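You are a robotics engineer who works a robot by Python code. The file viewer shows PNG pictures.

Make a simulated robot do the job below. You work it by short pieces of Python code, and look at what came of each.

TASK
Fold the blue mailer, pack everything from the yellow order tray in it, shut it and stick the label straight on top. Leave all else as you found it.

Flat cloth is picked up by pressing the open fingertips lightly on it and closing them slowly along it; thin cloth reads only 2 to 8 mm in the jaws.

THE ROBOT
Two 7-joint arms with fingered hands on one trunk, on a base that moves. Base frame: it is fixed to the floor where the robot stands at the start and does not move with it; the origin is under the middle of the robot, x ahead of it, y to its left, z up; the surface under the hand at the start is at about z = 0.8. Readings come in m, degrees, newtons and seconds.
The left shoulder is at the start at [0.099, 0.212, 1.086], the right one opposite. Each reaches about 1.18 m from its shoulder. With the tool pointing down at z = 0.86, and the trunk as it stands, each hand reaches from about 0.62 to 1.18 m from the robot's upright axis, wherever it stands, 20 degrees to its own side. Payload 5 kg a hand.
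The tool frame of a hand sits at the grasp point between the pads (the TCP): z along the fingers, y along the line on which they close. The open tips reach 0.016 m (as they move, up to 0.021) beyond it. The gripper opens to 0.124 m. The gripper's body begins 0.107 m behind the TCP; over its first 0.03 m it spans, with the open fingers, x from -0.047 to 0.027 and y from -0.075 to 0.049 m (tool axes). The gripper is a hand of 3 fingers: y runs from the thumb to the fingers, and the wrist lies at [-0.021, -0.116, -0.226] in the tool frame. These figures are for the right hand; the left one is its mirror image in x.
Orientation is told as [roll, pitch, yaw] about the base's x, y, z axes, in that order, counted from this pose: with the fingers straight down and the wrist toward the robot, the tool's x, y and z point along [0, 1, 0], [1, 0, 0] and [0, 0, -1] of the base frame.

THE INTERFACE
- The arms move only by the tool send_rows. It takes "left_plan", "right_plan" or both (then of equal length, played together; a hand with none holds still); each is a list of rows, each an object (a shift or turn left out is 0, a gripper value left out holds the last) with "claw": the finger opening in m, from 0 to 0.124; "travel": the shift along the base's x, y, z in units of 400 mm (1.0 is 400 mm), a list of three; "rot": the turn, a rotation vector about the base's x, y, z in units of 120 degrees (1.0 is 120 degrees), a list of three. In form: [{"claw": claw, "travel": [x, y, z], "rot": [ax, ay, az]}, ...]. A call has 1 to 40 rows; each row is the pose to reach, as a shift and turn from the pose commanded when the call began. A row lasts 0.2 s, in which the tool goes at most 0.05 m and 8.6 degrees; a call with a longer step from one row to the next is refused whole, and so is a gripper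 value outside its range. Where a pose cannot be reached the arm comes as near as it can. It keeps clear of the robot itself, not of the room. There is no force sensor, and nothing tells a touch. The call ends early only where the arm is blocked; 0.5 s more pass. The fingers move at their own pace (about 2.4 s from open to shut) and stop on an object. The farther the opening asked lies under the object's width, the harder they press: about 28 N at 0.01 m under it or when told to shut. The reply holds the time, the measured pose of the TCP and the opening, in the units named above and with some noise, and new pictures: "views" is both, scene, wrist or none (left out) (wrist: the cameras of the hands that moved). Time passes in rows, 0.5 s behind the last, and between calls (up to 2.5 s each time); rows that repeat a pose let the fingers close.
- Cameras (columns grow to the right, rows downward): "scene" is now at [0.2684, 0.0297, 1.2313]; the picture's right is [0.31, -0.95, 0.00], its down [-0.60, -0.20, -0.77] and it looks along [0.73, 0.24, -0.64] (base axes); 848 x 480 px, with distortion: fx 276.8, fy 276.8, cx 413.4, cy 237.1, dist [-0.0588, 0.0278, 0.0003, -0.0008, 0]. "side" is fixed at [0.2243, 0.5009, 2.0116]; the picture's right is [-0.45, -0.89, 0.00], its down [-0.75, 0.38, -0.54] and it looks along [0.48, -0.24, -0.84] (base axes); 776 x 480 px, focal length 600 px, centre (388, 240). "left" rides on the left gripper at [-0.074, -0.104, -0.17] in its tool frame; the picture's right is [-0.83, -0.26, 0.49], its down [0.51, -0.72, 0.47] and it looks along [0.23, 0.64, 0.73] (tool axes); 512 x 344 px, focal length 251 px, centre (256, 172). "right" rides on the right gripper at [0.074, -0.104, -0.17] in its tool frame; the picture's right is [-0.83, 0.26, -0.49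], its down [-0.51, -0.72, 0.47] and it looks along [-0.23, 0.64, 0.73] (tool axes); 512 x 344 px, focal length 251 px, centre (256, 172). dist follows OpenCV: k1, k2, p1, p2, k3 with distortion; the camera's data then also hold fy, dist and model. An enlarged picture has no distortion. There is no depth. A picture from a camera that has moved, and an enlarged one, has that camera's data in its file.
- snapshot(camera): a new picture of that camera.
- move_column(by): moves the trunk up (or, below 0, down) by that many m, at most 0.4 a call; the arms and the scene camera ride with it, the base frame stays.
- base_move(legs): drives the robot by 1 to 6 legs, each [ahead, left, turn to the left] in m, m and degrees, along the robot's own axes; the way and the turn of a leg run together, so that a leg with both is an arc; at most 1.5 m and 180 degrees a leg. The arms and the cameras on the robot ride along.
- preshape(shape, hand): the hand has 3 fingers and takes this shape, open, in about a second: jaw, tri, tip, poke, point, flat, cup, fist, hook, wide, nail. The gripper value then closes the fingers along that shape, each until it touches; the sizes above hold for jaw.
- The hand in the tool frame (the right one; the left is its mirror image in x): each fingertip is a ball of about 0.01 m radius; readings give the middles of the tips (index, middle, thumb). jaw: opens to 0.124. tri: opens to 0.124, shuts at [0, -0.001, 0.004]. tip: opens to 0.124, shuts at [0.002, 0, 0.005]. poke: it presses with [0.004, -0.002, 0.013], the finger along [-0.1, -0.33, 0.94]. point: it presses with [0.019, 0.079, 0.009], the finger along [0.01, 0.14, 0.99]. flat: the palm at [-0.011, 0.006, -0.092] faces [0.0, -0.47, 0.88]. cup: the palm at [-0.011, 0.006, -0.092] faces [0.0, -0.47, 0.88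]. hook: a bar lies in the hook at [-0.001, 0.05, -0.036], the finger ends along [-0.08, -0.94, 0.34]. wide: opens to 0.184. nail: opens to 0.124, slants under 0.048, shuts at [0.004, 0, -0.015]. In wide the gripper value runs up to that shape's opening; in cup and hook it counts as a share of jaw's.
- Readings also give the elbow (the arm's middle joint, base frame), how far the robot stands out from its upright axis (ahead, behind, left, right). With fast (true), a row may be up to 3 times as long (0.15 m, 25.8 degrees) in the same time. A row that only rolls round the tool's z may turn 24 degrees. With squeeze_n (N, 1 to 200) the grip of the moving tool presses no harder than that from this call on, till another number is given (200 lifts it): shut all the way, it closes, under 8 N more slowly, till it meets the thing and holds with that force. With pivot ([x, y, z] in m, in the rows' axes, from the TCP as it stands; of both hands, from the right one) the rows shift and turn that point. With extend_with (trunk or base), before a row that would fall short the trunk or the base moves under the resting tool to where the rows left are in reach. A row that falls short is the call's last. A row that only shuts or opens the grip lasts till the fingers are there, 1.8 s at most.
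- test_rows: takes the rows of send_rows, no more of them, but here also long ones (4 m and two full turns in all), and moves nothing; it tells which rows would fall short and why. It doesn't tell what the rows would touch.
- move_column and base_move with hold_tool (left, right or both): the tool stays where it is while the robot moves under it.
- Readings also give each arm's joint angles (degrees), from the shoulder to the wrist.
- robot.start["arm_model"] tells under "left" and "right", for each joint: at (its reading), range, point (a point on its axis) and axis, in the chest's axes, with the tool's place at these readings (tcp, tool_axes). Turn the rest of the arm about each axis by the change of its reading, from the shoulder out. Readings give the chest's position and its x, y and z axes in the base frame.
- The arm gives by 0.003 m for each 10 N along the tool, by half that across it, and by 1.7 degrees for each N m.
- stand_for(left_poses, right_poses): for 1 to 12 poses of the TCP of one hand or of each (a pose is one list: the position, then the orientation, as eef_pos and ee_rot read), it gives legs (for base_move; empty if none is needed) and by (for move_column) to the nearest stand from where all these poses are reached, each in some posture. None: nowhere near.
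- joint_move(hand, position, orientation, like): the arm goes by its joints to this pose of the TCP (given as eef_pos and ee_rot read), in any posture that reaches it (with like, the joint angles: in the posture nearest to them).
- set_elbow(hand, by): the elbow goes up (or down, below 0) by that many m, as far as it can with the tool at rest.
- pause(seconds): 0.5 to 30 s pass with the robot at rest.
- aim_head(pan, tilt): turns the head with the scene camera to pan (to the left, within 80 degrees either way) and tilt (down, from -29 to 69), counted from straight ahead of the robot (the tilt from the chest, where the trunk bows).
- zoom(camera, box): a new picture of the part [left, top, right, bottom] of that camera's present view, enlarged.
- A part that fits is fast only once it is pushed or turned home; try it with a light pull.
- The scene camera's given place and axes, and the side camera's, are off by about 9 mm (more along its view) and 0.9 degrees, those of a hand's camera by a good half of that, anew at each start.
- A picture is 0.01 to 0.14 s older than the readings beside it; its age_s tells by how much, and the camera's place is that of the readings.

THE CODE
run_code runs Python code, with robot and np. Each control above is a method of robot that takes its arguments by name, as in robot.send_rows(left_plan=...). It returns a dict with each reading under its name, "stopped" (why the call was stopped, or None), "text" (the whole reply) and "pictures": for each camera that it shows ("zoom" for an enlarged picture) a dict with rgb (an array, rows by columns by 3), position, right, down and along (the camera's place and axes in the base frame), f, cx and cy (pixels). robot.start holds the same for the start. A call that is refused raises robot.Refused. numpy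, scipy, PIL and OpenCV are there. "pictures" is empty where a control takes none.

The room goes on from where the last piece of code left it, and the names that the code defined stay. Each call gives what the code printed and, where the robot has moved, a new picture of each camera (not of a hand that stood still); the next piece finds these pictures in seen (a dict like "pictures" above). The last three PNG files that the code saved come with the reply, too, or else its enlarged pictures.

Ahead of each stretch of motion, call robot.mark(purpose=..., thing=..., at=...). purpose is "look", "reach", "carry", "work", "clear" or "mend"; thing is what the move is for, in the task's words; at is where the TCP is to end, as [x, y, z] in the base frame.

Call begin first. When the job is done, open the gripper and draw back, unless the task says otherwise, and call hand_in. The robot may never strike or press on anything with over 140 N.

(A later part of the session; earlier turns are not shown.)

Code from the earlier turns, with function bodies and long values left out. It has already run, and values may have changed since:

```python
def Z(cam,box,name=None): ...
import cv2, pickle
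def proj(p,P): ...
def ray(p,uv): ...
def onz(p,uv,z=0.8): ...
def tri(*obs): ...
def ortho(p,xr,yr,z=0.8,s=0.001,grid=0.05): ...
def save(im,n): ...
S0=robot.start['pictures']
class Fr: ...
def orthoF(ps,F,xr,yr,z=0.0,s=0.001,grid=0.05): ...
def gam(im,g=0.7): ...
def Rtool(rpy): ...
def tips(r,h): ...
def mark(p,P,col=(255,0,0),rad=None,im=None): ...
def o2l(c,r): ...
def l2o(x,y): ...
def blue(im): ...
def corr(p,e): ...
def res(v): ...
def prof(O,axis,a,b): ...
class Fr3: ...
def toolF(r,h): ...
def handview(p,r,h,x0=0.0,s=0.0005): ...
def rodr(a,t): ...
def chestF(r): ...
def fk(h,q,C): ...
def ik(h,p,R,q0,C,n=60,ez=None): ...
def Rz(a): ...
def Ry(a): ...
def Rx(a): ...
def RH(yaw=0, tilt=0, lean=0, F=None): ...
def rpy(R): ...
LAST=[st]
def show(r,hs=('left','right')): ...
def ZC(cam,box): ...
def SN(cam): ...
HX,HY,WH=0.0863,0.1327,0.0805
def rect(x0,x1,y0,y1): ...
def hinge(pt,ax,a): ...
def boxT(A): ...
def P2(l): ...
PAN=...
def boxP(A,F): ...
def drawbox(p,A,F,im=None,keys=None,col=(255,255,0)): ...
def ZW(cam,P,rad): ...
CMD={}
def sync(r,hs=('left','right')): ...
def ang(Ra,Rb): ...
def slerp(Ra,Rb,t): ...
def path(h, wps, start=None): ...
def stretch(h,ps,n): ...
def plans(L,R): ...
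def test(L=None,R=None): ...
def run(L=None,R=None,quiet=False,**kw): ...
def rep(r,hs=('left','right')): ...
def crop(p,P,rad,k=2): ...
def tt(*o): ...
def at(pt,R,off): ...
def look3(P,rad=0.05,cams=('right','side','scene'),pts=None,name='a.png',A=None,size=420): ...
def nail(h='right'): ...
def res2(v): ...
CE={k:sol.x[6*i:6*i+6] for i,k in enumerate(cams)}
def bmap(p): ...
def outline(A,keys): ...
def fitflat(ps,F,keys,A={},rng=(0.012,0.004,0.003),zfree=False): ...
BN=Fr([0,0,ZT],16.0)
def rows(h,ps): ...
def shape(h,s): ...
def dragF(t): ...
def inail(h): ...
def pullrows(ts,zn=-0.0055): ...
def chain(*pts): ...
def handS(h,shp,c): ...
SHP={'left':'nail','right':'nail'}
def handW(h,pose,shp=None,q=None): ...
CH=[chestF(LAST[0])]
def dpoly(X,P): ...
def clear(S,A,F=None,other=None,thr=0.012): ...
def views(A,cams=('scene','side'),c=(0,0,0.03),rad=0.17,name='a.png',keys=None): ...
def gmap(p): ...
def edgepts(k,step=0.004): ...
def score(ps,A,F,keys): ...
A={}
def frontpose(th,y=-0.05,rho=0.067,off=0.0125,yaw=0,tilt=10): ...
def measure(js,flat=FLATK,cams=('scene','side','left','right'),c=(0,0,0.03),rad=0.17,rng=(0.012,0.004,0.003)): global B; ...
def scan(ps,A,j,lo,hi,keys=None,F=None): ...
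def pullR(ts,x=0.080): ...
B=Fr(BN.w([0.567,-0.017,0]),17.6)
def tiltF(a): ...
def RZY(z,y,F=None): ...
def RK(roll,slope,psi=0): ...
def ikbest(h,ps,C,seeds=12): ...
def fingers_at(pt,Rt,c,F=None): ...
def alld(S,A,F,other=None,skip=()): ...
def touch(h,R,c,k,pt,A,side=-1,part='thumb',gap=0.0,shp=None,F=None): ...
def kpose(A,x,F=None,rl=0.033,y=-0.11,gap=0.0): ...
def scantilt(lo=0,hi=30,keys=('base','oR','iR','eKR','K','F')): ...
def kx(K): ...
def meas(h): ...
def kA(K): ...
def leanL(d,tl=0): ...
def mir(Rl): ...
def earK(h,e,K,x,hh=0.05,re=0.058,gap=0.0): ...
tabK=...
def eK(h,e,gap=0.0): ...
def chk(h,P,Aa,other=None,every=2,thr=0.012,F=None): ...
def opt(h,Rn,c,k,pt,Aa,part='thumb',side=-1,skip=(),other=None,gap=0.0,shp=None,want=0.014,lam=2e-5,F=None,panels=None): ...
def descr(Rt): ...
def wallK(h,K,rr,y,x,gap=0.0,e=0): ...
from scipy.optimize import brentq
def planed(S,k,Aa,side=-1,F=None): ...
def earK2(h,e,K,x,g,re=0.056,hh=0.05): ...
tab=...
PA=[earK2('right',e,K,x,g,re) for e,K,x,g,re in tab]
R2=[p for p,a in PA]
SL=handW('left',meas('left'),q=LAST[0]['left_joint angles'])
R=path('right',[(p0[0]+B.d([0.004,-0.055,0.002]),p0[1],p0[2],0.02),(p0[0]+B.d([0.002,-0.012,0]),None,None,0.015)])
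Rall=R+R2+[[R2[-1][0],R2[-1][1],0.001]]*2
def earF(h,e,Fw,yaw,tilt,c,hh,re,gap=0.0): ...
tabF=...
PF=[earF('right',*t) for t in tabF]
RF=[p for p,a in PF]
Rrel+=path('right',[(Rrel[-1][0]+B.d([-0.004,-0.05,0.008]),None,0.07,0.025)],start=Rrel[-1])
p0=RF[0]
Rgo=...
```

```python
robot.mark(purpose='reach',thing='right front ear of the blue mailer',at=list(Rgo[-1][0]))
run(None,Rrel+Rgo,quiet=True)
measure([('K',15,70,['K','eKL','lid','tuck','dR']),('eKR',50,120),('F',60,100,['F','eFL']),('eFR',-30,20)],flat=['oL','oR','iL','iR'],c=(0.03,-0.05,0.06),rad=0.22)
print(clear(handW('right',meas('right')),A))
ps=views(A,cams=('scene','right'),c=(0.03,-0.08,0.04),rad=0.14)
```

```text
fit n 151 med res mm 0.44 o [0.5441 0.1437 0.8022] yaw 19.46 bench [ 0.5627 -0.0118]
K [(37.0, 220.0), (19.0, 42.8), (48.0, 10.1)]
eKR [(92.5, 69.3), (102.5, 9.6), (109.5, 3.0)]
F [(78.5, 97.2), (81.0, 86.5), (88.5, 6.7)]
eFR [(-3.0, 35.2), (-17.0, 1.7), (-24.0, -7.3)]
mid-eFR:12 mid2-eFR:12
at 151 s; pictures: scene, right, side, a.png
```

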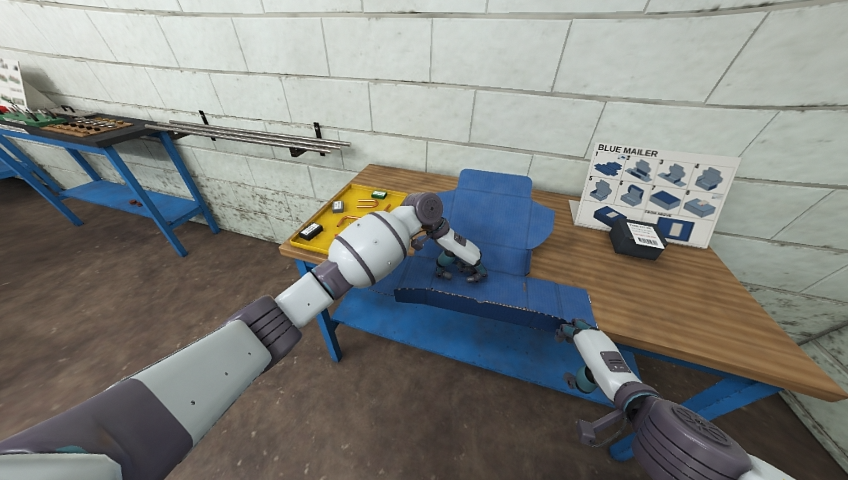

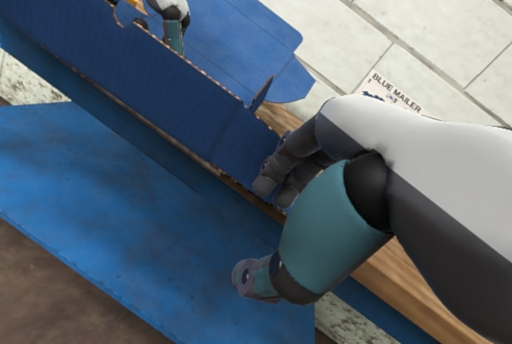

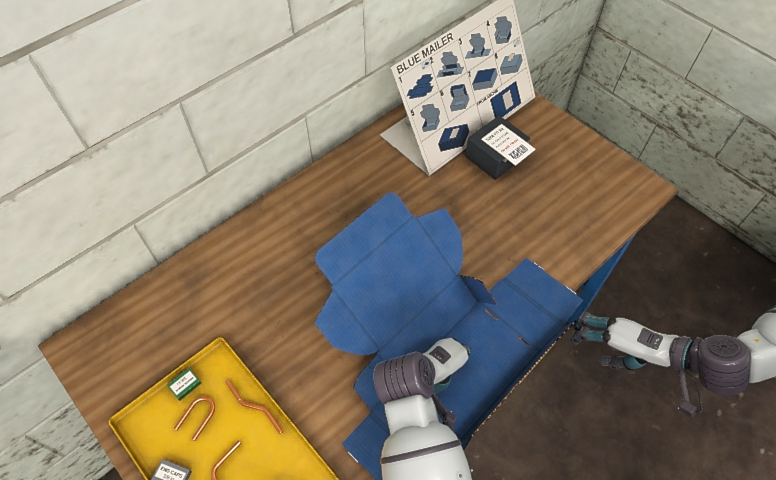

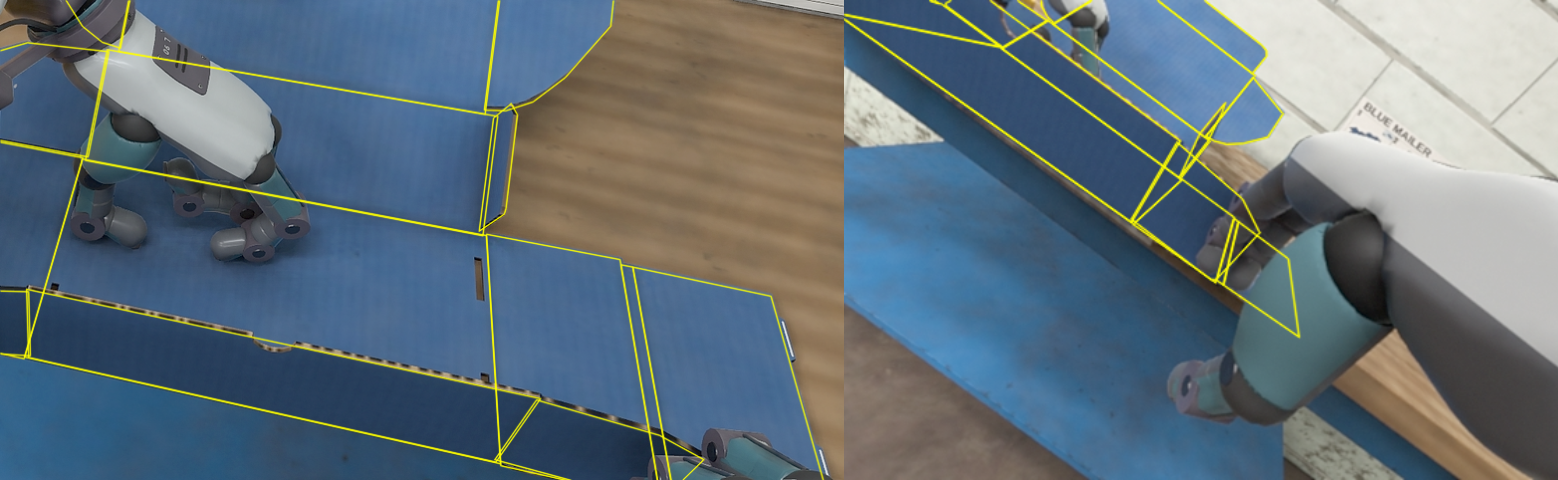

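```python
import inspect
PF=[earF('right',*t) for t in tabF]
print([np.round(np.linalg.norm(a[0]-b[0][0])*1000,1) for a,b in zip(RF,PF)])
RF=[p[0] for p in PF]
robot.mark(purpose='work',thing='right front ear of the mailer',at=list(map(float,RF[7][0])))
r=run(R=path('right',[(*p,0.04) for p in RF[1:8]]))
measure([('F',70,100),('eFR',50,120)],c=(-0.05,-0.08,0.03),rad=0.13)
views(A,('scene','side','right'),c=(-0.05,-0.08,0.03),rad=0.13)
```

```text
[np.float64(1.3), np.float64(1.3), np.float64(1.3), np.float64(1.3), np.float64(1.3), np.float64(1.3), np.float64(1.3), np.float64(1.3), np.float64(1.2), np.float64(1.2), np.float64(1.2), np.float64(1.2), np.float64(1.2), np.float64(1.2), np.float64(1.2), np.float64(1.2)]
t 153.0
  left box [23.2 56.7 -7.6] err [ 1.9 -0.7  8.8] 0.4deg w 0.043 q [ 68.  24. -37.  81.  71. -80. -50.] el [0.09 0.4  0.94]
     tips [[22.4, 27.7, 9.6], [36.8, 62.2, 50.7], [19.1, 88.6, 10.4]] tool [[-4.2, 28.9, -16.9], [13.5, -3.5, -58.5], [-0.7, -32.0, -18.3]]
  right box [ -79.  -156.4   49.2] err [-1.6  2.1  1. ] 0.2deg w 0.0644 q [ 70.  51. -64. 122.  19. -68.  63.] el [ 0.28 -0.54  1.03]
     tips [[-36.5, -145.5, 53.1], [-35.5, -169.2, 52.6], [-120.4, -159.0, 37.7]] tool [[8.0, 43.1, 5.1], [-15.7, 42.3, 5.5], [0.3, -42.9, 2.7]]
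fit n 321 med res mm 0.53 o [0.5455 0.1439 0.8022] yaw 19.45 bench [ 0.564  -0.0121]
F [(85.5, 106.7), (98.5, 6.1), (72.0, -10.7)]
eFR [(87.5, 23.8), (63.5, 5.2), (60.5, 4.5)]
at 153 s; pictures: scene, right, side
```

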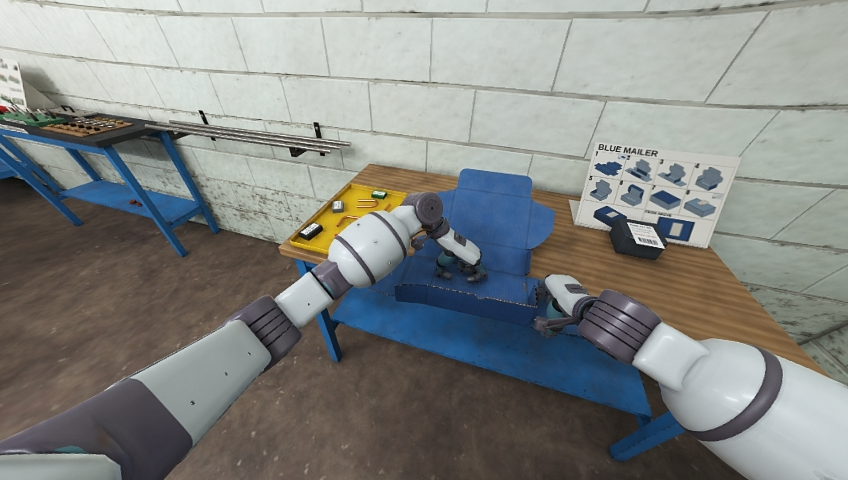

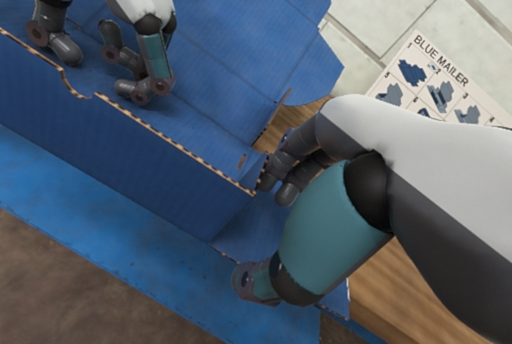

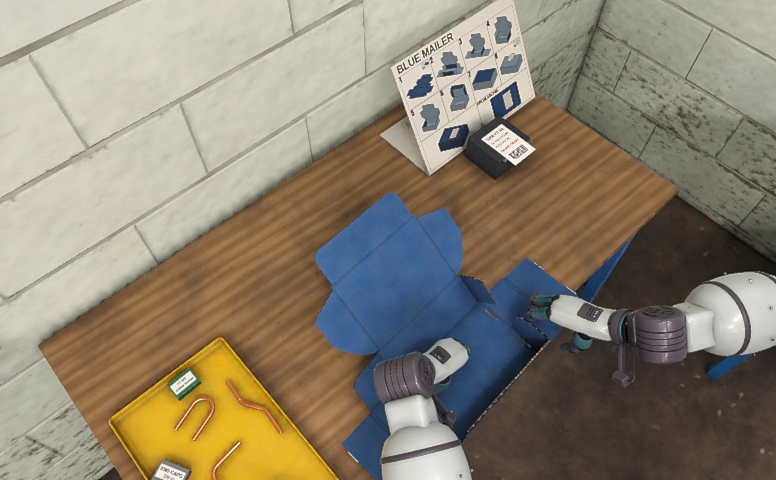

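```python
_=views(A,('scene','side','right'),c=(-0.05,-0.08,0.03),rad=0.13)
```

```text
at 153 s; pictures: none, as the robot has not moved
```

```python
import os,time
print(os.getcwd(),os.listdir('.'),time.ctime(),[ (f,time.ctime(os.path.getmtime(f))) for f in os.listdir('.') if f.endswith('png')])
_=views(A,('scene','side','right'),c=(-0.05,-0.08,0.03),rad=0.13,name='v1.png')
```

```text
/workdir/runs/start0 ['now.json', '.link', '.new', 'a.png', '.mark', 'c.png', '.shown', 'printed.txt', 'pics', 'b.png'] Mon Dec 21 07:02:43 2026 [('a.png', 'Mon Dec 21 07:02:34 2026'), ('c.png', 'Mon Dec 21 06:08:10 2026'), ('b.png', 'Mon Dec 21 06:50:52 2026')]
at 153 s; pictures: none, as the robot has not moved
```

View /workdir/runs/start0/v1.png

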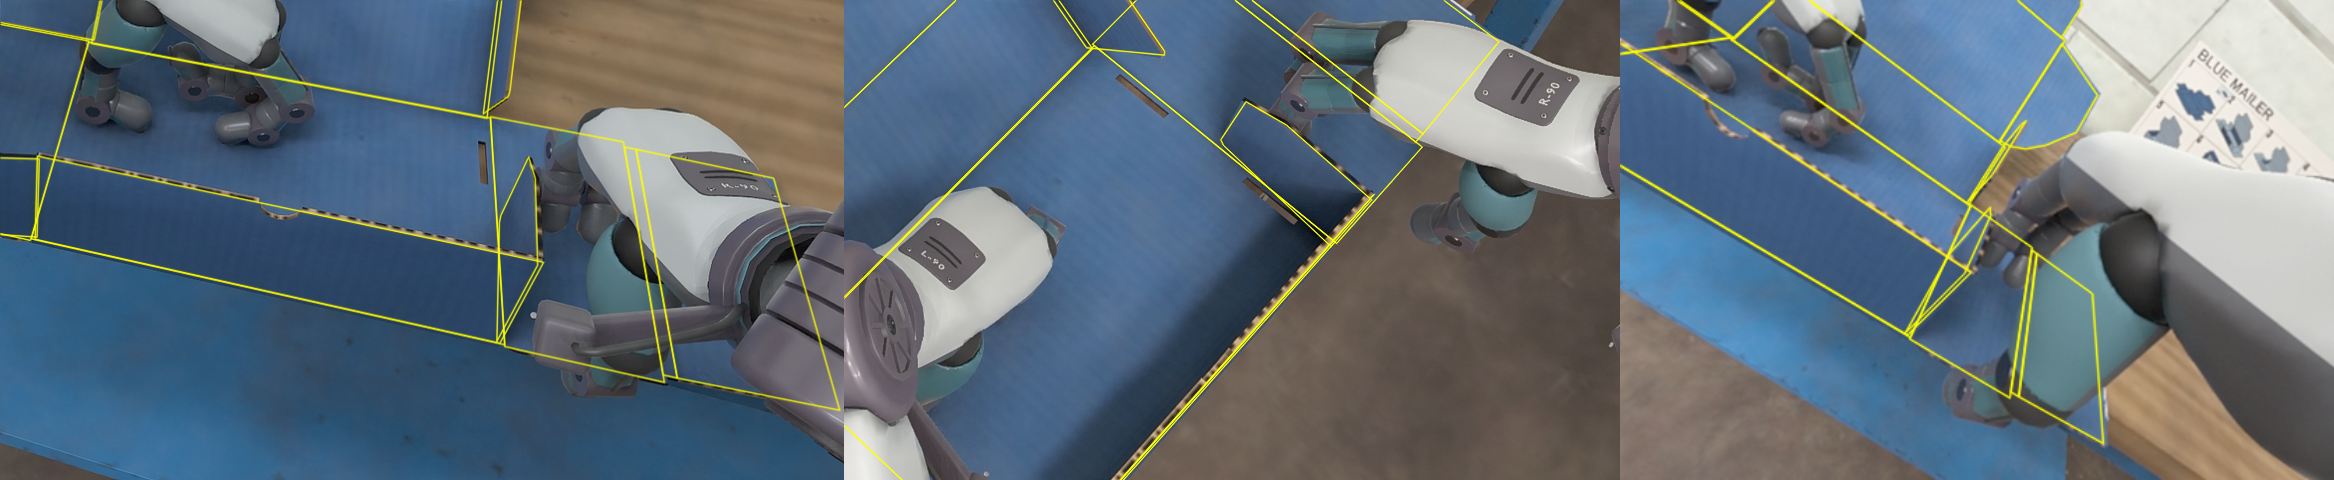

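```python
tab2=[(t[0],84)+t[2:] for t in tabF[8:]]
PF2=[earF('right',*t) for t in tab2]
oth=handW('left',meas('left'),'nail',LAST[0]['left_joint angles'])
chk('right',[p[0] for p in PF2],[p[1] for p in PF2],other=oth,every=1,thr=0.006)
print([round(p[0][2],3) for p in PF2])
RF2=[p[0] for p in PF2]
r=run(R=path('right',[(*p,0.04) for p in RF2]+[(None,None,0.001,None)]))
_=views({**A,'F':84,'eFR':172},('scene','side','right'),c=(-0.05,-0.08,0.03),rad=0.13,name='v2.png')
```

```text
0 [ 72  48 -64 121  19 -72  64]  index-eFR:1 index2-eFR:1 thumb2-F:5 thumb2-eFR:5 thumb-F:6
1 [ 72  45 -65 121  17 -76  66]  thumb2-eFR:1 index-eFR:1 thumb2-F:1 thumb-eFR:2 thumb-F:2 index2-eFR:3
2 [ 73  44 -66 121  16 -77  67]  index-eFR:1 thumb-F:2 thumb2-F:2 index2-eFR:4
3 [ 73  43 -67 121  16 -78  68]  index-eFR:1 thumb-F:2 thumb2-F:4 index2-eFR:5
4 [ 74  42 -68 122  15 -79  69]  index-eFR:1 thumb-F:2 thumb2-F:5 index2-eFR:6
5 [ 74  42 -69 122  15 -80  69]  index-eFR:1 thumb-F:2
6 [ 74  42 -69 123  15 -80  70]  index-eFR:1 thumb-F:2 mid-eFR:5
7 [ 75  42 -70 123  14 -81  71]  index-eFR:1 thumb-F:2 mid-eFR:3 index-F:3 mid-F:3 thumb-eFR:3
[0.054, 0.052, 0.046, 0.039, 0.031, 0.022, 0.013, 0.007]
t 155.8
  left box [21.9 57.  -7.6] err [ 1.9 -0.7  8.8] 0.4deg w 0.043 q [ 68.  24. -37.  81.  71. -80. -50.] el [0.09 0.4  0.94]
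     tips [[21.0, 28.0, 9.6], [35.4, 62.6, 50.7], [17.8, 88.9, 10.4]] tool [[-4.2, 28.9, -16.9], [13.5, -3.5, -58.5], [-0.7, -32.0, -18.3]]
  right box [-91.7 -78.1  48.5] err [-1.5  0.5  0.3] 0.1deg w 0.0213 q [ 72.  41. -67. 123.  14. -81.  68.] el [ 0.3  -0.47  0.99]
     tips [[-64.3, -70.2, 49.7], [-76.0, -94.1, 47.8], [-105.4, -77.7, 42.5]] tool [[7.9, 27.1, 4.0], [-16.0, 15.3, 3.7], [0.4, -14.6, 3.3]]
at 156 s; pictures: scene, right, side
```

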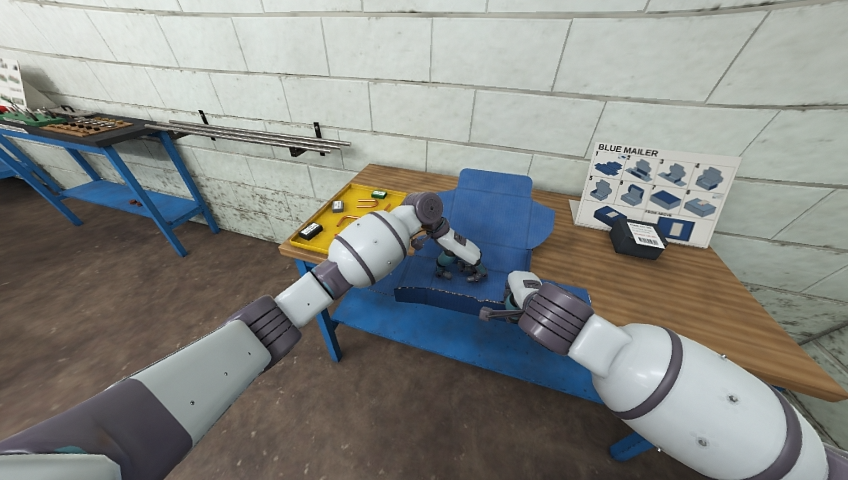

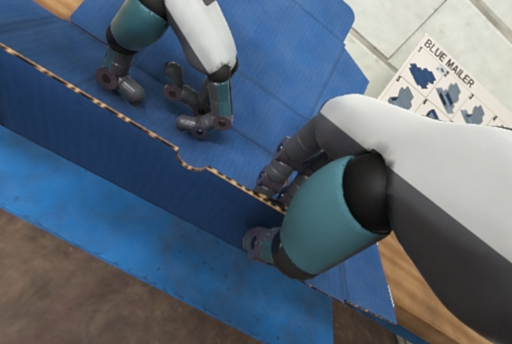

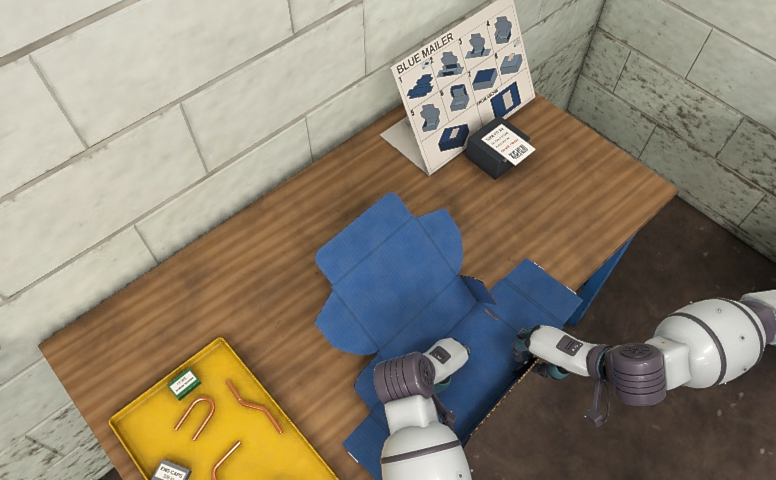

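View /workdir/runs/start0/v2.png

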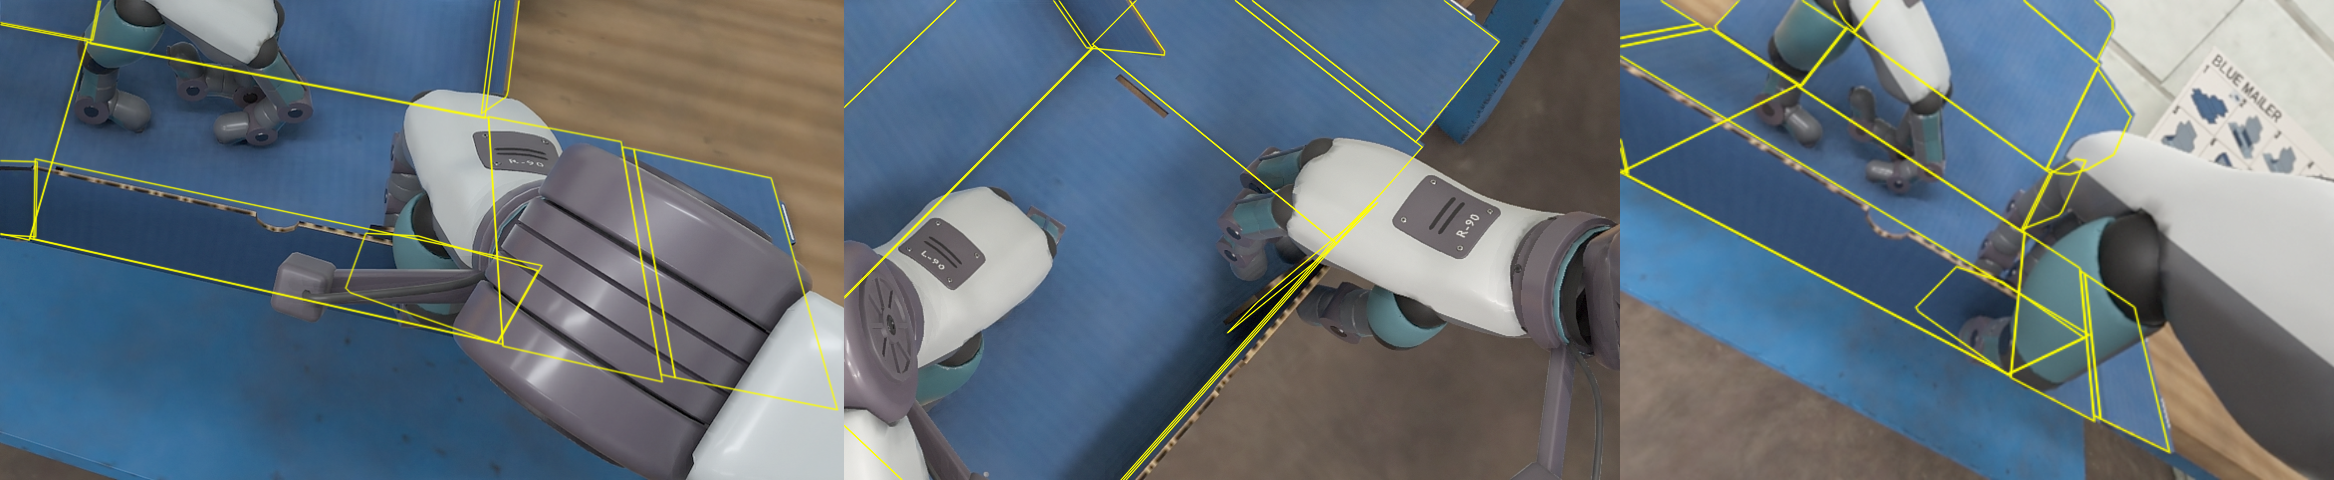

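```python
s=robot.snapshot(camera='right');print([k for k in s.keys()]);print(s['text'][:1500])
measure([('F',70,100),('eFR',140,180)],c=(-0.05,-0.08,0.03),rad=0.13)
_=views(None,('side','right'),c=(-0.08,-0.08,0.05),rad=0.07,name='v3.png')
```

```text
['stopped', 'text', 'taken', 'pictures']
taken
fit n 326 med res mm 0.50 o [0.5452 0.1438 0.8022] yaw 19.44 bench [ 0.5638 -0.0121]
F [(80.5, 73.2), (91.5, 0.1), (73.0, -4.8)]
eFR [(168.5, 27.6), (144.0, 0.0), (157.0, -1.2)]
at 156 s; pictures: v3.png
```

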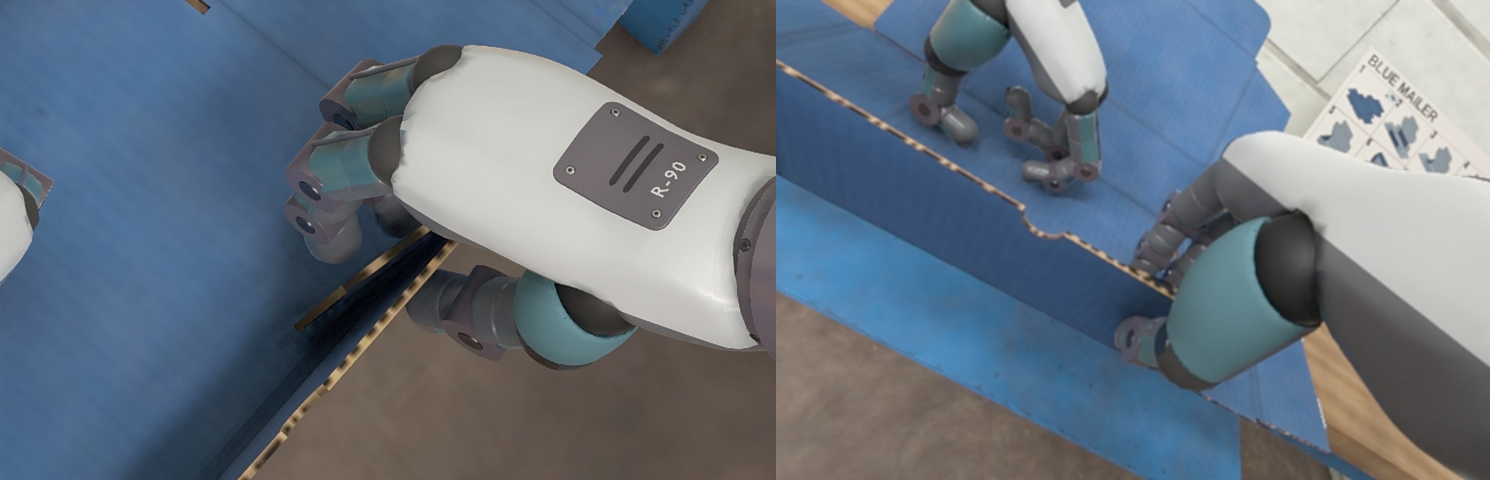

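View /workdir/runs/start0/v3.png

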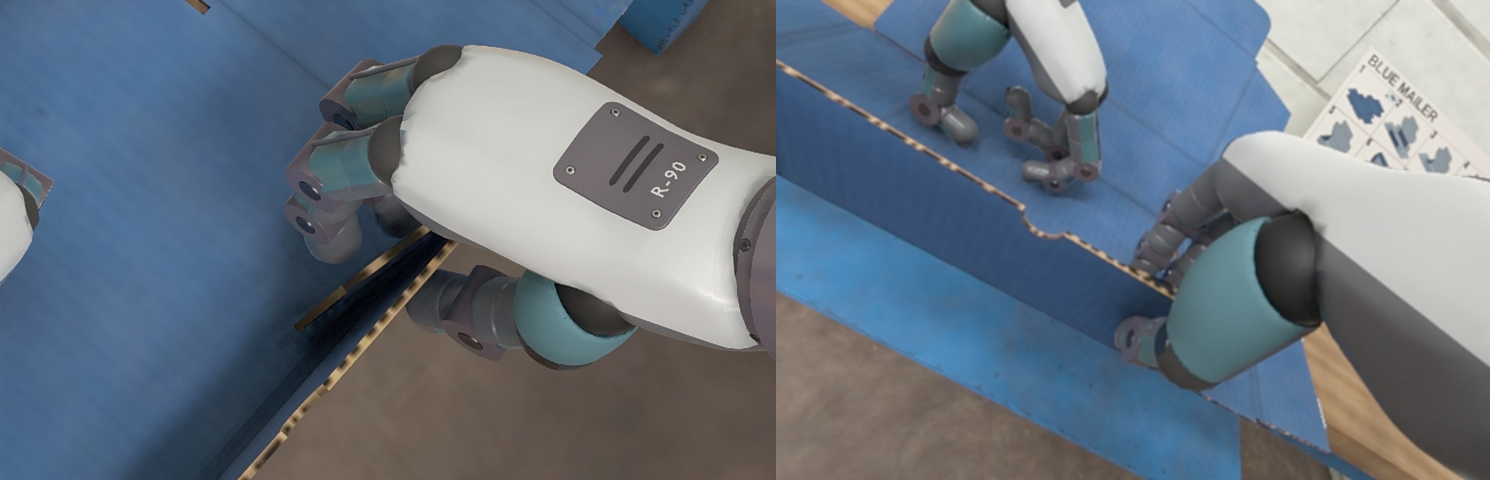

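```python
print(tabK); print(tab)
pT=BN.w([0.77,0.48,0])
ps=ZW('side',pT,0.25);pc=ZW('scene',pT,0.25)
s0s=corr(S0['side'],CE['side'])
im=np.hstack([orthoF([s0s,ps],BN,(0.5,1.05),(0.28,0.7),z=0.0,s=0.0008),orthoF(pc,BN,(0.5,1.05),(0.28,0.7),z=0.0,s=0.0008)])
save(im,'t1.png');save(np.hstack([cv2.resize(ps['rgb'],None,fx=480/ps['rgb'].shape[0],fy=480/ps['rgb'].shape[0]),cv2.resize(pc['rgb'],None,fx=480/pc['rgb'].shape[0],fy=480/pc['rgb'].shape[0])]),'t2.png')
print(ps['rgb'].shape,pc['rgb'].shape,BN.o)
```

```text
[(0, 56, (-5, 24, 14, 0.06), 0.066), (20, 63, (-5, 24, 14, 0.06), 0.063), (45, 63, (0, 22, 12, 0.065), 0.06), (70, 58, (5, 20, 7, 0.075), 0.058), (95, 56, (10, 18, 0, 0.075), 0.058), (120, 56, (15, 16, 0, 0.07), 0.058), (145, 58, (22, 14, 0, 0.045), 0.058), (165, 60, (27, 13, 0, 0.018), 0.058), (180, 62, (28, 13, 0, 0.003), 0.058)]
[(48, 35.5, (15, 14, 6), 0.008, 0.052), (60, 36, (15, 14, 6), 0.008, 0.052), (75, 37, (15, 14, 6), 0.008, 0.052), (90, 38, (15, 14, 6), 0.007, 0.052), (105, 42, (17, 14, 5), 0.003, 0.053), (120, 49, (20, 14, 4), 0.001, 0.055), (135, 55, (23, 14, 2), 0.001, 0.056), (150, 59, (26, 13, 0), 0.001, 0.057), (163, 61, (28, 13, 0), 0, 0.057), (172, 62, (28, 13, 0), 0, 0.057), (178, 62, (28, 13, 0), 0, 0.057)]
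(480, 776, 3) (482, 848, 3) [0.     0.     0.8022]
at 156 s; pictures: t1.png, t2.png
```

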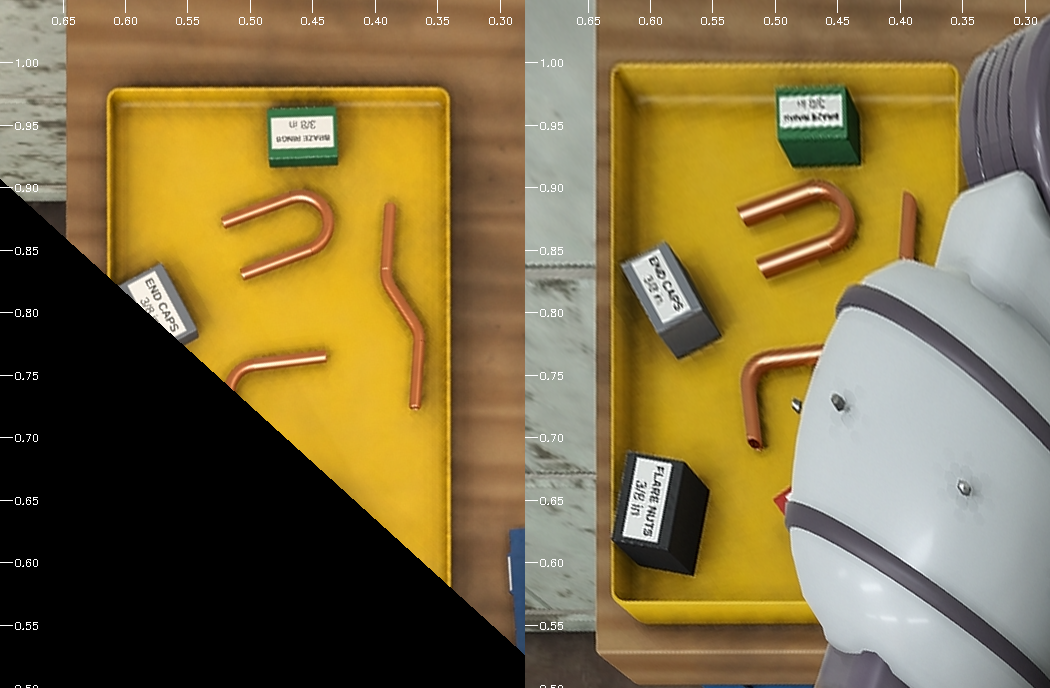

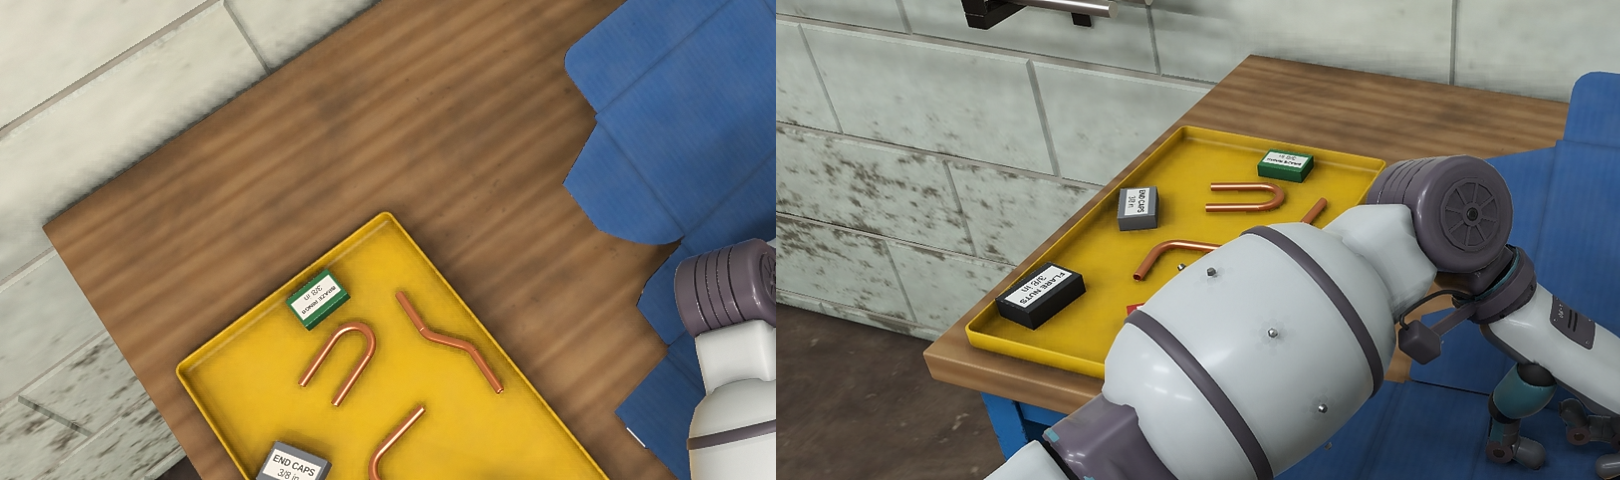

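```python
TRAY=[0.548,0.982,0.335,0.617,0.032]
def trayd(v):
    X=BN.l(v[:,:3]);d=np.stack([np.maximum(0,np.maximum(TRAY[0]-X[:,0],X[:,0]-TRAY[1])),np.maximum(0,np.maximum(TRAY[2]-X[:,1],X[:,1]-TRAY[3])),np.maximum(0,X[:,2]-TRAY[4])],1)
    return (np.linalg.norm(d,axis=1)-v[:,3]).min()
def chk2(h,P,Aa,shp=None,other=None,every=2,thr=0.012,q=None,ez=None,allq=False):
    q=LAST[0][h+'_joint angles'] if q is None else q
    for i,ps in enumerate(P):
        q,er,pts=ik(h,ps[0],ps[1],q,CH[0],n=25,ez=ez)
        if i%every==0 or i==len(P)-1:
            S=handW(h,ps,shp,q=q);c=clear(S,Aa[i] if isinstance(Aa,list) else Aa,other=other,thr=thr)
            t=min((trayd(v),k) for k,v in S.items())
            if t[0]<0.03: c+=' TRAY-%s:%.0f'%(t[1],t[0]*1000)
            if c or er>0.002 or allq or i==len(P)-1: print(i,np.round(q).astype(int),'el%.2f'%pts[3][2],'IKERR %.3f'%er if er>0.002 else '',c)
    return q
CH[0]=chestF(LAST[0])
measure([('K',25,60,['K','lid','tuck','dL','dR'])],flat=None,c=(0.2,0,0.1),rad=0.25,cams=('scene','side'))
A['eFR']=168;A['F']=80.5
othR=handW('right',meas('right'),'jaw',LAST[0]['right_joint angles'])
K0=A['K']
def wl(K,c,gap=0,y=0.108,rr=0.103,sl=20,psi=0): return wallK('left',K,rr,y,(90-K,sl,psi,c),gap=gap)
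seqK=[wl(K0,0.045,0.008,y) for y in (0.235,0.19,0.15,0.108)]+[wl(K,c) for K,c in((K0+3,0.04),(50,0.032),(62,0.022),(74,0.012),(84,0.006),(90,0.004))]
print([np.round(B.l(s[0][0])*1000).tolist() for s in seqK])
print(ang(CMD['left'][1],seqK[0][0][1]))
up=[B.w([0.018,0.065,0.04]),CMD['left'][1],0.045]
mid=[B.w([0.06,0.17,0.15]),slerp(CMD['left'][1],seqK[0][0][1],0.55),0.045]
P1=path('left',[(*up,0.025),(*mid,0.03)]);P2=path('left',[(seqK[0][0][0]+[0,0,0.025],seqK[0][0][1],0.05,0.03)],start=mid[:2]+[0.124])
q=chk2('left',P1,A,'nail',othR,every=2,ez=1.05,allq=True);print('--')
q=chk2('left',[mid[:2]+[0.124]]+P2,A,'jaw',othR,every=2,q=q,ez=1.05,allq=True);print('--')
q=chk2('left',[s[0] for s in seqK],[s[1] for s in seqK],'jaw',othR,every=1,q=q,ez=1.05,allq=True)
```

```text
K [(37.0, 223.4)]
[[153.0, 232.0, 66.0], [153.0, 187.0, 66.0], [153.0, 147.0, 66.0], [153.0, 105.0, 66.0], [146.0, 107.0, 74.0], [135.0, 109.0, 81.0], [122.0, 112.0, 88.0], [108.0, 114.0, 93.0], [94.0, 115.0, 95.0], [85.0, 115.0, 96.0]]
142.87686336142804
0 [ 76  32 -52  82  82 -71 -47] el1.00  index-base:4 thumb-base:5 index-bench:7 thumb-bench:8
2 [ 83  36 -61  84  89 -67 -44] el1.04  
4 [ 83  37 -59  82  92 -67 -34] el1.05  
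6 [ 83  39 -56  81  94 -68 -23] el1.05  
8 [ 82  40 -53  80  96 -68 -11] el1.05  
10 [ 81  42 -50  80  96 -68   1] el1.05  
12 [ 80  43 -47  80  96 -68  14] el1.05  
13 [ 79  44 -45  81  96 -68  21] el1.05  
--
0 [ 79  44 -45  81  95 -68  21] el1.05  
2 [ 78  44 -45  78  95 -66  32] el1.05  
4 [ 77  45 -46  76  95 -63  43] el1.05  
6 [ 77  45 -47  74  94 -61  56] el1.05  
8 [ 77  45 -48  72  93 -59  69] el1.05  
9 [ 77  45 -49  71  92 -58  76] el1.05  
--
0 [ 77  44 -50  69  93 -56  74] el1.04   TRAY-mid2:10
1 [ 78  43 -53  72  91 -54  79] el1.04  mid-eKL:10
2 [ 79  41 -56  73  89 -52  83] el1.04  index-dL:9 mid-eKL:9 index2-dL:11 mid2-eKL:12
3 [ 81  39 -59  74  87 -50  88] el1.04  index2-dL:1 index-lid:9 mid-K:9 mid-lid:9 palm-dL:9 mid2-dL:10 mid2-eKL:10
4 [ 81  41 -59  77  86 -48  86] el1.04  index2-dL:-4 mid-K:1 index-lid:1 mid-lid:1 mid-dL:2 index-dL:3 mid2-dL:3
5 [ 79  43 -59  80  87 -41  79] el1.04  index-lid:1 mid-K:1 mid-lid:1 index2-dL:1 mid-dL:3 index-dL:3 mid-eKL:4
6 [ 76  46 -59  84  90 -33  68] el1.04  index-lid:1 mid-K:1 mid-lid:1 mid-dL:3 index-dL:4 mid-eKL:4 mid2-dL:5
7 [ 74  47 -59  86  97 -25  51] el1.03  mid-K:1 index-lid:1 mid-lid:1 mid-dL:3 index-dL:5 mid-eKL:5 index2-dL:7
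8 [ 70  48 -56  87 107 -22  32] el1.02  mid-K:1 index-lid:1 mid-lid:1 mid-dL:2 thumb-lid:3 thumb-dL:5 index-dL:5
9 [ 67  47 -52  87 114 -21  20] el1.00  mid-K:1 index-lid:1 thumb-lid:1 mid-lid:1 mid-dL:2 thumb-dL:3 thumb2-dL:6
at 156 s; pictures: 646_zoom.png, 648_zoom.png
```

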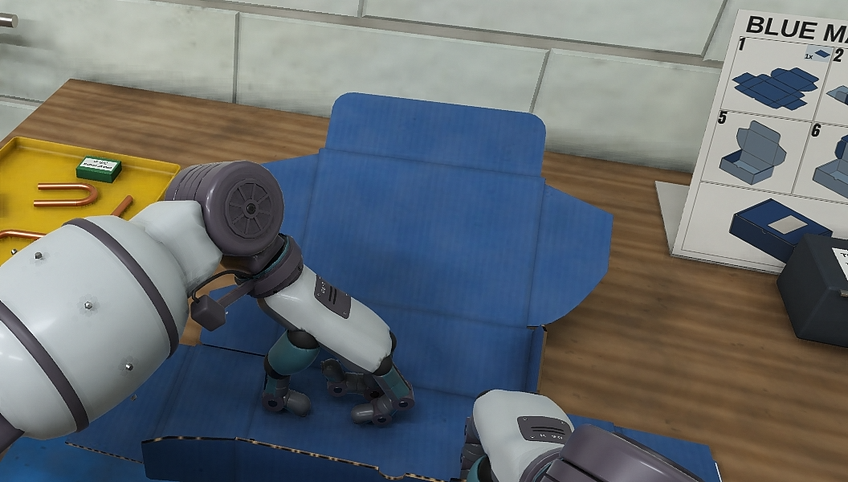

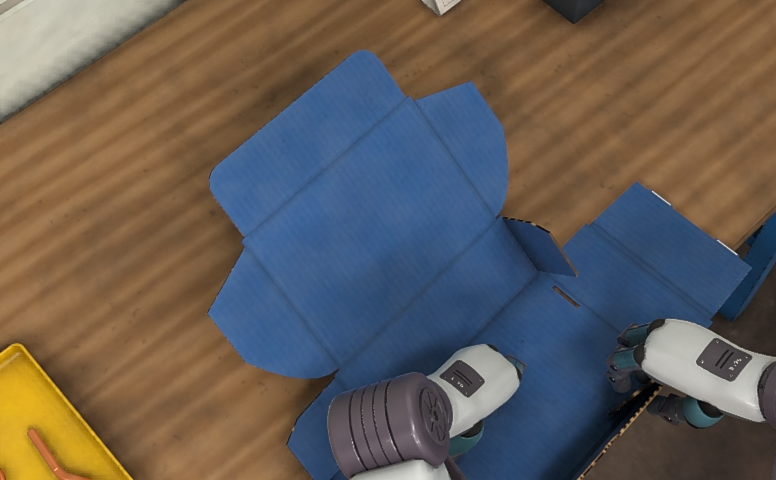

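```python
def wl(K,c,gap=0,y=0.106,rr=0.104,sl=22,tw=0):
    Aa={**A,'K':K,'lid':0};Rt=B.R@Ry(90-K)@B.R.T@mir(RK(0,sl,tw))
    return touch('left',Rt,c,'lid',(HX+rr,y),Aa,part='index+mid',shp='jaw',gap=gap),Aa
seqK=[wl(K0,0.042,g,y,rr,tw=-5) for y,rr,g in ((0.235,0.125,0.008),(0.19,0.115,0.009),(0.15,0.108,0.009),(0.108,0.104,0.007))]+[wl(K,c,tw=t) for K,c,t in((K0+3,0.038,-4),(50,0.03,-2),(62,0.02,0),(74,0.012,0),(84,0.006,0),(90,0.003,0))]
print([np.round(B.l(s[0][0])*1000).tolist() for s in seqK])
mid=[B.w([0.07,0.18,0.16]),slerp(CMD['left'][1],seqK[0][0][1],0.6),0.045]
P1=path('left',[(*up,0.025),(*mid,0.03)]);P2=path('left',[(B.w([0.14,0.245,0.125]),slerp(mid[1],seqK[0][0][1],0.7),0.07,0.03),(*seqK[0][0],0.03)],start=mid[:2]+[0.124])
q=chk2('left',P1,A,'nail',othR,every=2,ez=1.05);print('--')
q=chk2('left',[mid[:2]+[0.124]]+P2,A,'jaw',othR,every=1,q=q,ez=1.05);print('--')
q=chk2('left',[s[0] for s in seqK],[s[1] for s in seqK],'jaw',othR,every=1,q=q,ez=1.05,allq=True)
print('no elbow pref');q=chk2('left',P1+P2+[s[0] for s in seqK],[A]*len(P1+P2)+[s[1] for s in seqK],'jaw',None,every=4,allq=True,thr=-1)
print(len(P1),len(P2))
test(L=P1+P2+path('left',[(*s[0],0.03) for s in seqK[1:]],start=P2[-1]))
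save(np.zeros((8,8,3),np.uint8),'z.png')
```

```text
[[173.0, 240.0, 80.0], [166.0, 195.0, 73.0], [160.0, 155.0, 69.0], [156.0, 113.0, 68.0], [149.0, 112.0, 75.0], [138.0, 113.0, 83.0], [124.0, 113.0, 90.0], [108.0, 113.0, 94.0], [95.0, 113.0, 96.0], [86.0, 113.0, 97.0]]
0 [ 76  32 -52  82  82 -71 -47] el1.00  index-base:4 thumb-base:5 index-bench:7 thumb-bench:8
13 [ 83  40 -45  71  97 -79  19] el1.06  
--
9 [ 83  33 -42  46  96 -76  52] el1.05   TRAY-mid2:16
--
0 [ 83  33 -42  46  96 -76  52] el1.05   TRAY-mid2:16
1 [ 82  33 -44  52  96 -73  56] el1.04  
2 [ 81  33 -47  55  96 -70  60] el1.03  index-dL:10 mid-eKL:12
3 [ 82  32 -50  58  96 -67  64] el1.03  palm-dL:1 mid-lid:8 index-lid:8 mid-K:8 mid-dL:9 index-dL:11 mid-eKL:12
4 [ 81  34 -51  61  97 -64  63] el1.03  palm-dL:-1 mid-lid:1 index-lid:1 mid-K:1 mid-dL:3 index-dL:5 mid-eKL:6
5 [ 79  37 -52  68  99 -56  58] el1.03  mid-lid:1 index-lid:1 mid-K:1 palm-dL:1 mid-dL:3 index-dL:6 mid-eKL:6
6 [ 76  41 -53  75 101 -46  50] el1.02  index-lid:1 mid-lid:1 mid-K:1 mid-dL:3 palm-dL:4 index-dL:6 mid-eKL:7
7 [ 73  45 -54  81 102 -35  42] el1.02  index-lid:1 mid-lid:1 mid-K:1 mid-dL:3 palm-dL:5 index-dL:6 mid-eKL:7
8 [ 71  47 -55  86 106 -26  33] el1.02  index-lid:1 mid-lid:1 mid-K:1 mid-dL:3 thumb-lid:3 thumb-dL:5 thumb2-dL:6
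9 [ 68  48 -54  88 110 -21  24] el1.01  thumb-lid:0 index-lid:1 mid-lid:1 mid-K:1 thumb-dL:2 mid-dL:3 thumb2-dL:4
no elbow pref
0 [ 70  26 -40  82  74 -79 -49] el0.95  
4 [ 77  32 -46  81  84 -77 -34] el1.01  
8 [ 82  37 -49  75  94 -76 -12] el1.05  
12 [ 85  41 -50  72 100 -76  12] el1.07  
16 [ 85  41 -50  63 103 -76  29] el1.08  
20 [ 85  38 -48  52 102 -76  45] el1.07  
24 [ 83  34 -47  52  98 -72  56] el1.05  
28 [ 75  35 -44  68  93 -60  58] el1.01  
32 [ 56  38 -31  88  91 -35  29] el0.93  
14 9
39 every row is in reach
left fingertips at the last pose, as now bent (base frame): [[0.612, 0.303, 0.908], [0.566, 0.333, 0.908], [0.553, 0.284, 0.906]]
at 156 s; pictures: scene, side, z.png
```

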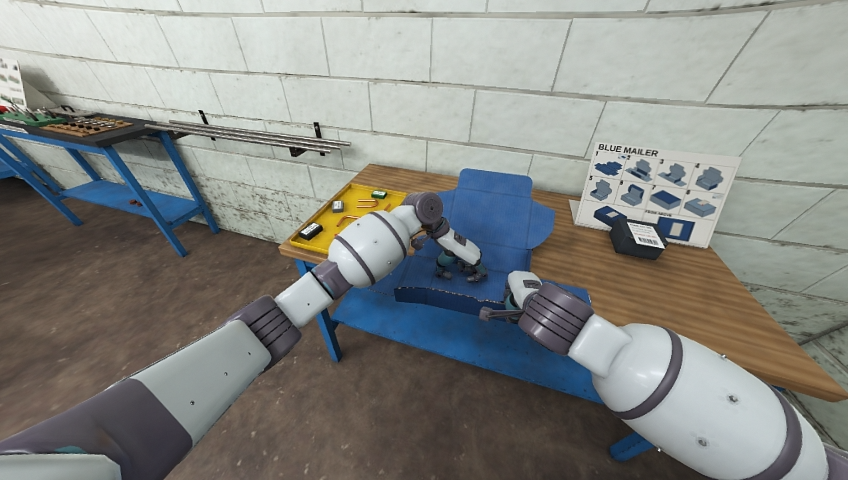

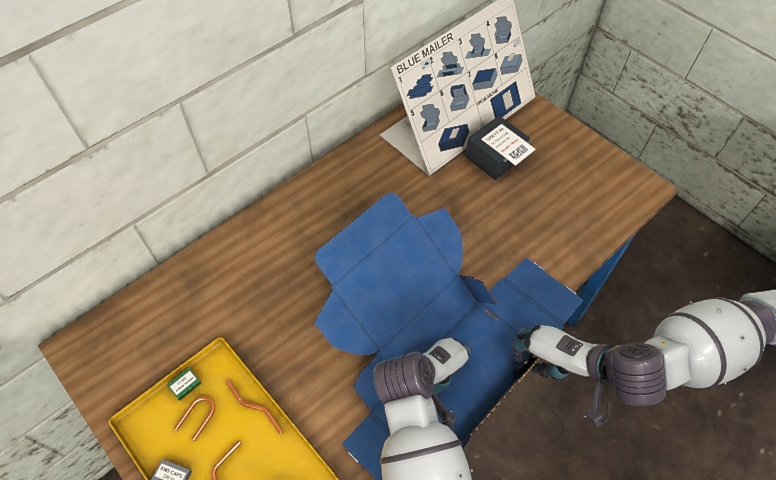

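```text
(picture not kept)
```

```python
def wl(K,c,gap=0,y=0.111,rr=0.101,sl=16,tw=0):
    Aa={**A,'K':K,'lid':0};Rt=B.R@Ry(90-K)@B.R.T@mir(RK(0,sl,tw))
    return touch('left',Rt,c,'lid',(HX+rr,y),Aa,part='index+mid',shp='jaw',gap=gap),Aa
def mkK(K0): return [wl(K0,0.042,g,y,rr,tw=-5) for y,rr,g in ((0.228,0.128,0.007),(0.19,0.115,0.009),(0.15,0.105,0.009),(0.113,0.101,0.007))]+[wl(K,c,tw=t) for K,c,t in((K0+3,0.038,-4),(50,0.03,-2),(62,0.02,0),(74,0.012,0),(84,0.006,0),(90,0.003,0))]
seqK=mkK(K0)
mid=[B.w([0.07,0.18,0.16]),slerp(CMD['left'][1],seqK[0][0][1],0.6),0.045]
P1=path('left',[(*up,0.025),(*mid,0.03)])
P2=path('left',[(B.w([0.14,0.24,0.125]),slerp(mid[1],seqK[0][0][1],0.7),0.07,0.03),(*seqK[0][0],0.03)],start=mid[:2]+[0.124])
q=chk2('left',P1+P2+[s[0] for s in seqK],[A]*len(P1+P2)+[s[1] for s in seqK],'jaw',othR,every=1,thr=0.006)
robot.mark(purpose='reach',thing='back wall of the mailer',at=list(map(float,seqK[3][0][0])))
r=run(L=P1,quiet=True);shape('left','jaw');SHP['left']='jaw'
r=run(L=P2)
measure([('K',25,60,['K','lid','tuck','dL','dR']),('F',70,100)],c=(0.1,0,0.06),rad=0.25,cams=('scene','side'))
_=views(A,('scene','side','left'),c=(0.1,0.05,0.05),rad=0.2,name='a.png')
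```

```text
0 [ 70  26 -40  82  74 -79 -49] el0.95  mid-bench:-10 thumb-bench:-10 index-bench:-9 index-base:-9 thumb-base:-9 mid-base:-9 mid2-base:5
1 [ 72  28 -42  83  76 -78 -47] el0.97  mid-base:4 index-base:4 thumb-base:5
23 [ 81  35 -43  51  99 -71  57] el1.04   TRAY-mid2:15
24 [ 81  35 -42  51  99 -71  57] el1.04   TRAY-mid2:15
25 [ 78  35 -42  56  97 -69  61] el1.02   TRAY-palm:29
28 [ 75  33 -42  65  93 -63  67] el1.00  mid-K:1 index-lid:1 mid-lid:1 mid-dL:3 index-dL:4 mid-eKL:4
29 [ 71  34 -39  70  92 -58  60] el0.98  mid-K:1 index-lid:1 mid-lid:1 mid-dL:3 index-dL:4 mid-eKL:5
30 [ 66  35 -35  75  93 -51  50] el0.96  mid-K:1 index-lid:1 mid-lid:1 mid-dL:3 index-dL:5 mid-eKL:5
31 [ 60  35 -30  80  93 -45  41] el0.94  mid-K:1 index-lid:1 mid-lid:1 mid-dL:3 index-dL:5 mid-eKL:5
32 [ 55  34 -26  84  94 -40  30] el0.91  mid-K:1 index-lid:1 mid-lid:1 mid-dL:3 thumb-lid:3 thumb-dL:4 index-dL:5
33 [ 52  33 -23  85  95 -39  22] el0.90  thumb-lid:0 index-lid:1 mid-K:1 mid-lid:1 thumb-dL:2 mid-dL:3 thumb2-dL:5
left jaw None 0.1154 [[-8.2, 67.4, 5.1], [15.8, 64.3, 5.7], [-2.4, -69.3, 2.3]]
t 163.0
  left box [175.  232.6  81. ] err [ 0.5  0.5 -1. ] 0.4deg w 0.046 q [ 75.  27. -18.  51.  78. -82.  56.] el [0.11 0.43 0.99]
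     tips [[200.5, 227.6, 59.9], [182.1, 234.7, 45.4], [153.9, 227.9, 106.7]] tool [[-8.9, 31.9, 5.2], [15.6, 32.5, 5.0], [0.1, -33.5, 2.3]]
  right box [-90.5 -77.9  48.3] err [-0.5  0.7  0.1] 0.4deg w 0.011 q [ 72.  41. -67. 123.  14. -81.  68.] el [ 0.3  -0.47  0.99]
     tips [[-73.2, -69.3, 48.4], [-76.2, -93.5, 46.1], [-99.8, -77.8, 43.3]] tool [[8.5, 17.1, 3.2], [-15.6, 13.6, 5.0], [0.2, -10.0, 3.1]]
fit n 412 med res mm 0.54 o [0.5488 0.1448 0.8022] yaw 19.10 bench [ 0.5674 -0.0121]
K [(36.0, 218.5)]
F [(83.0, 49.8), (93.5, -2.3)]
at 163 s; pictures: scene, right, left, side
```

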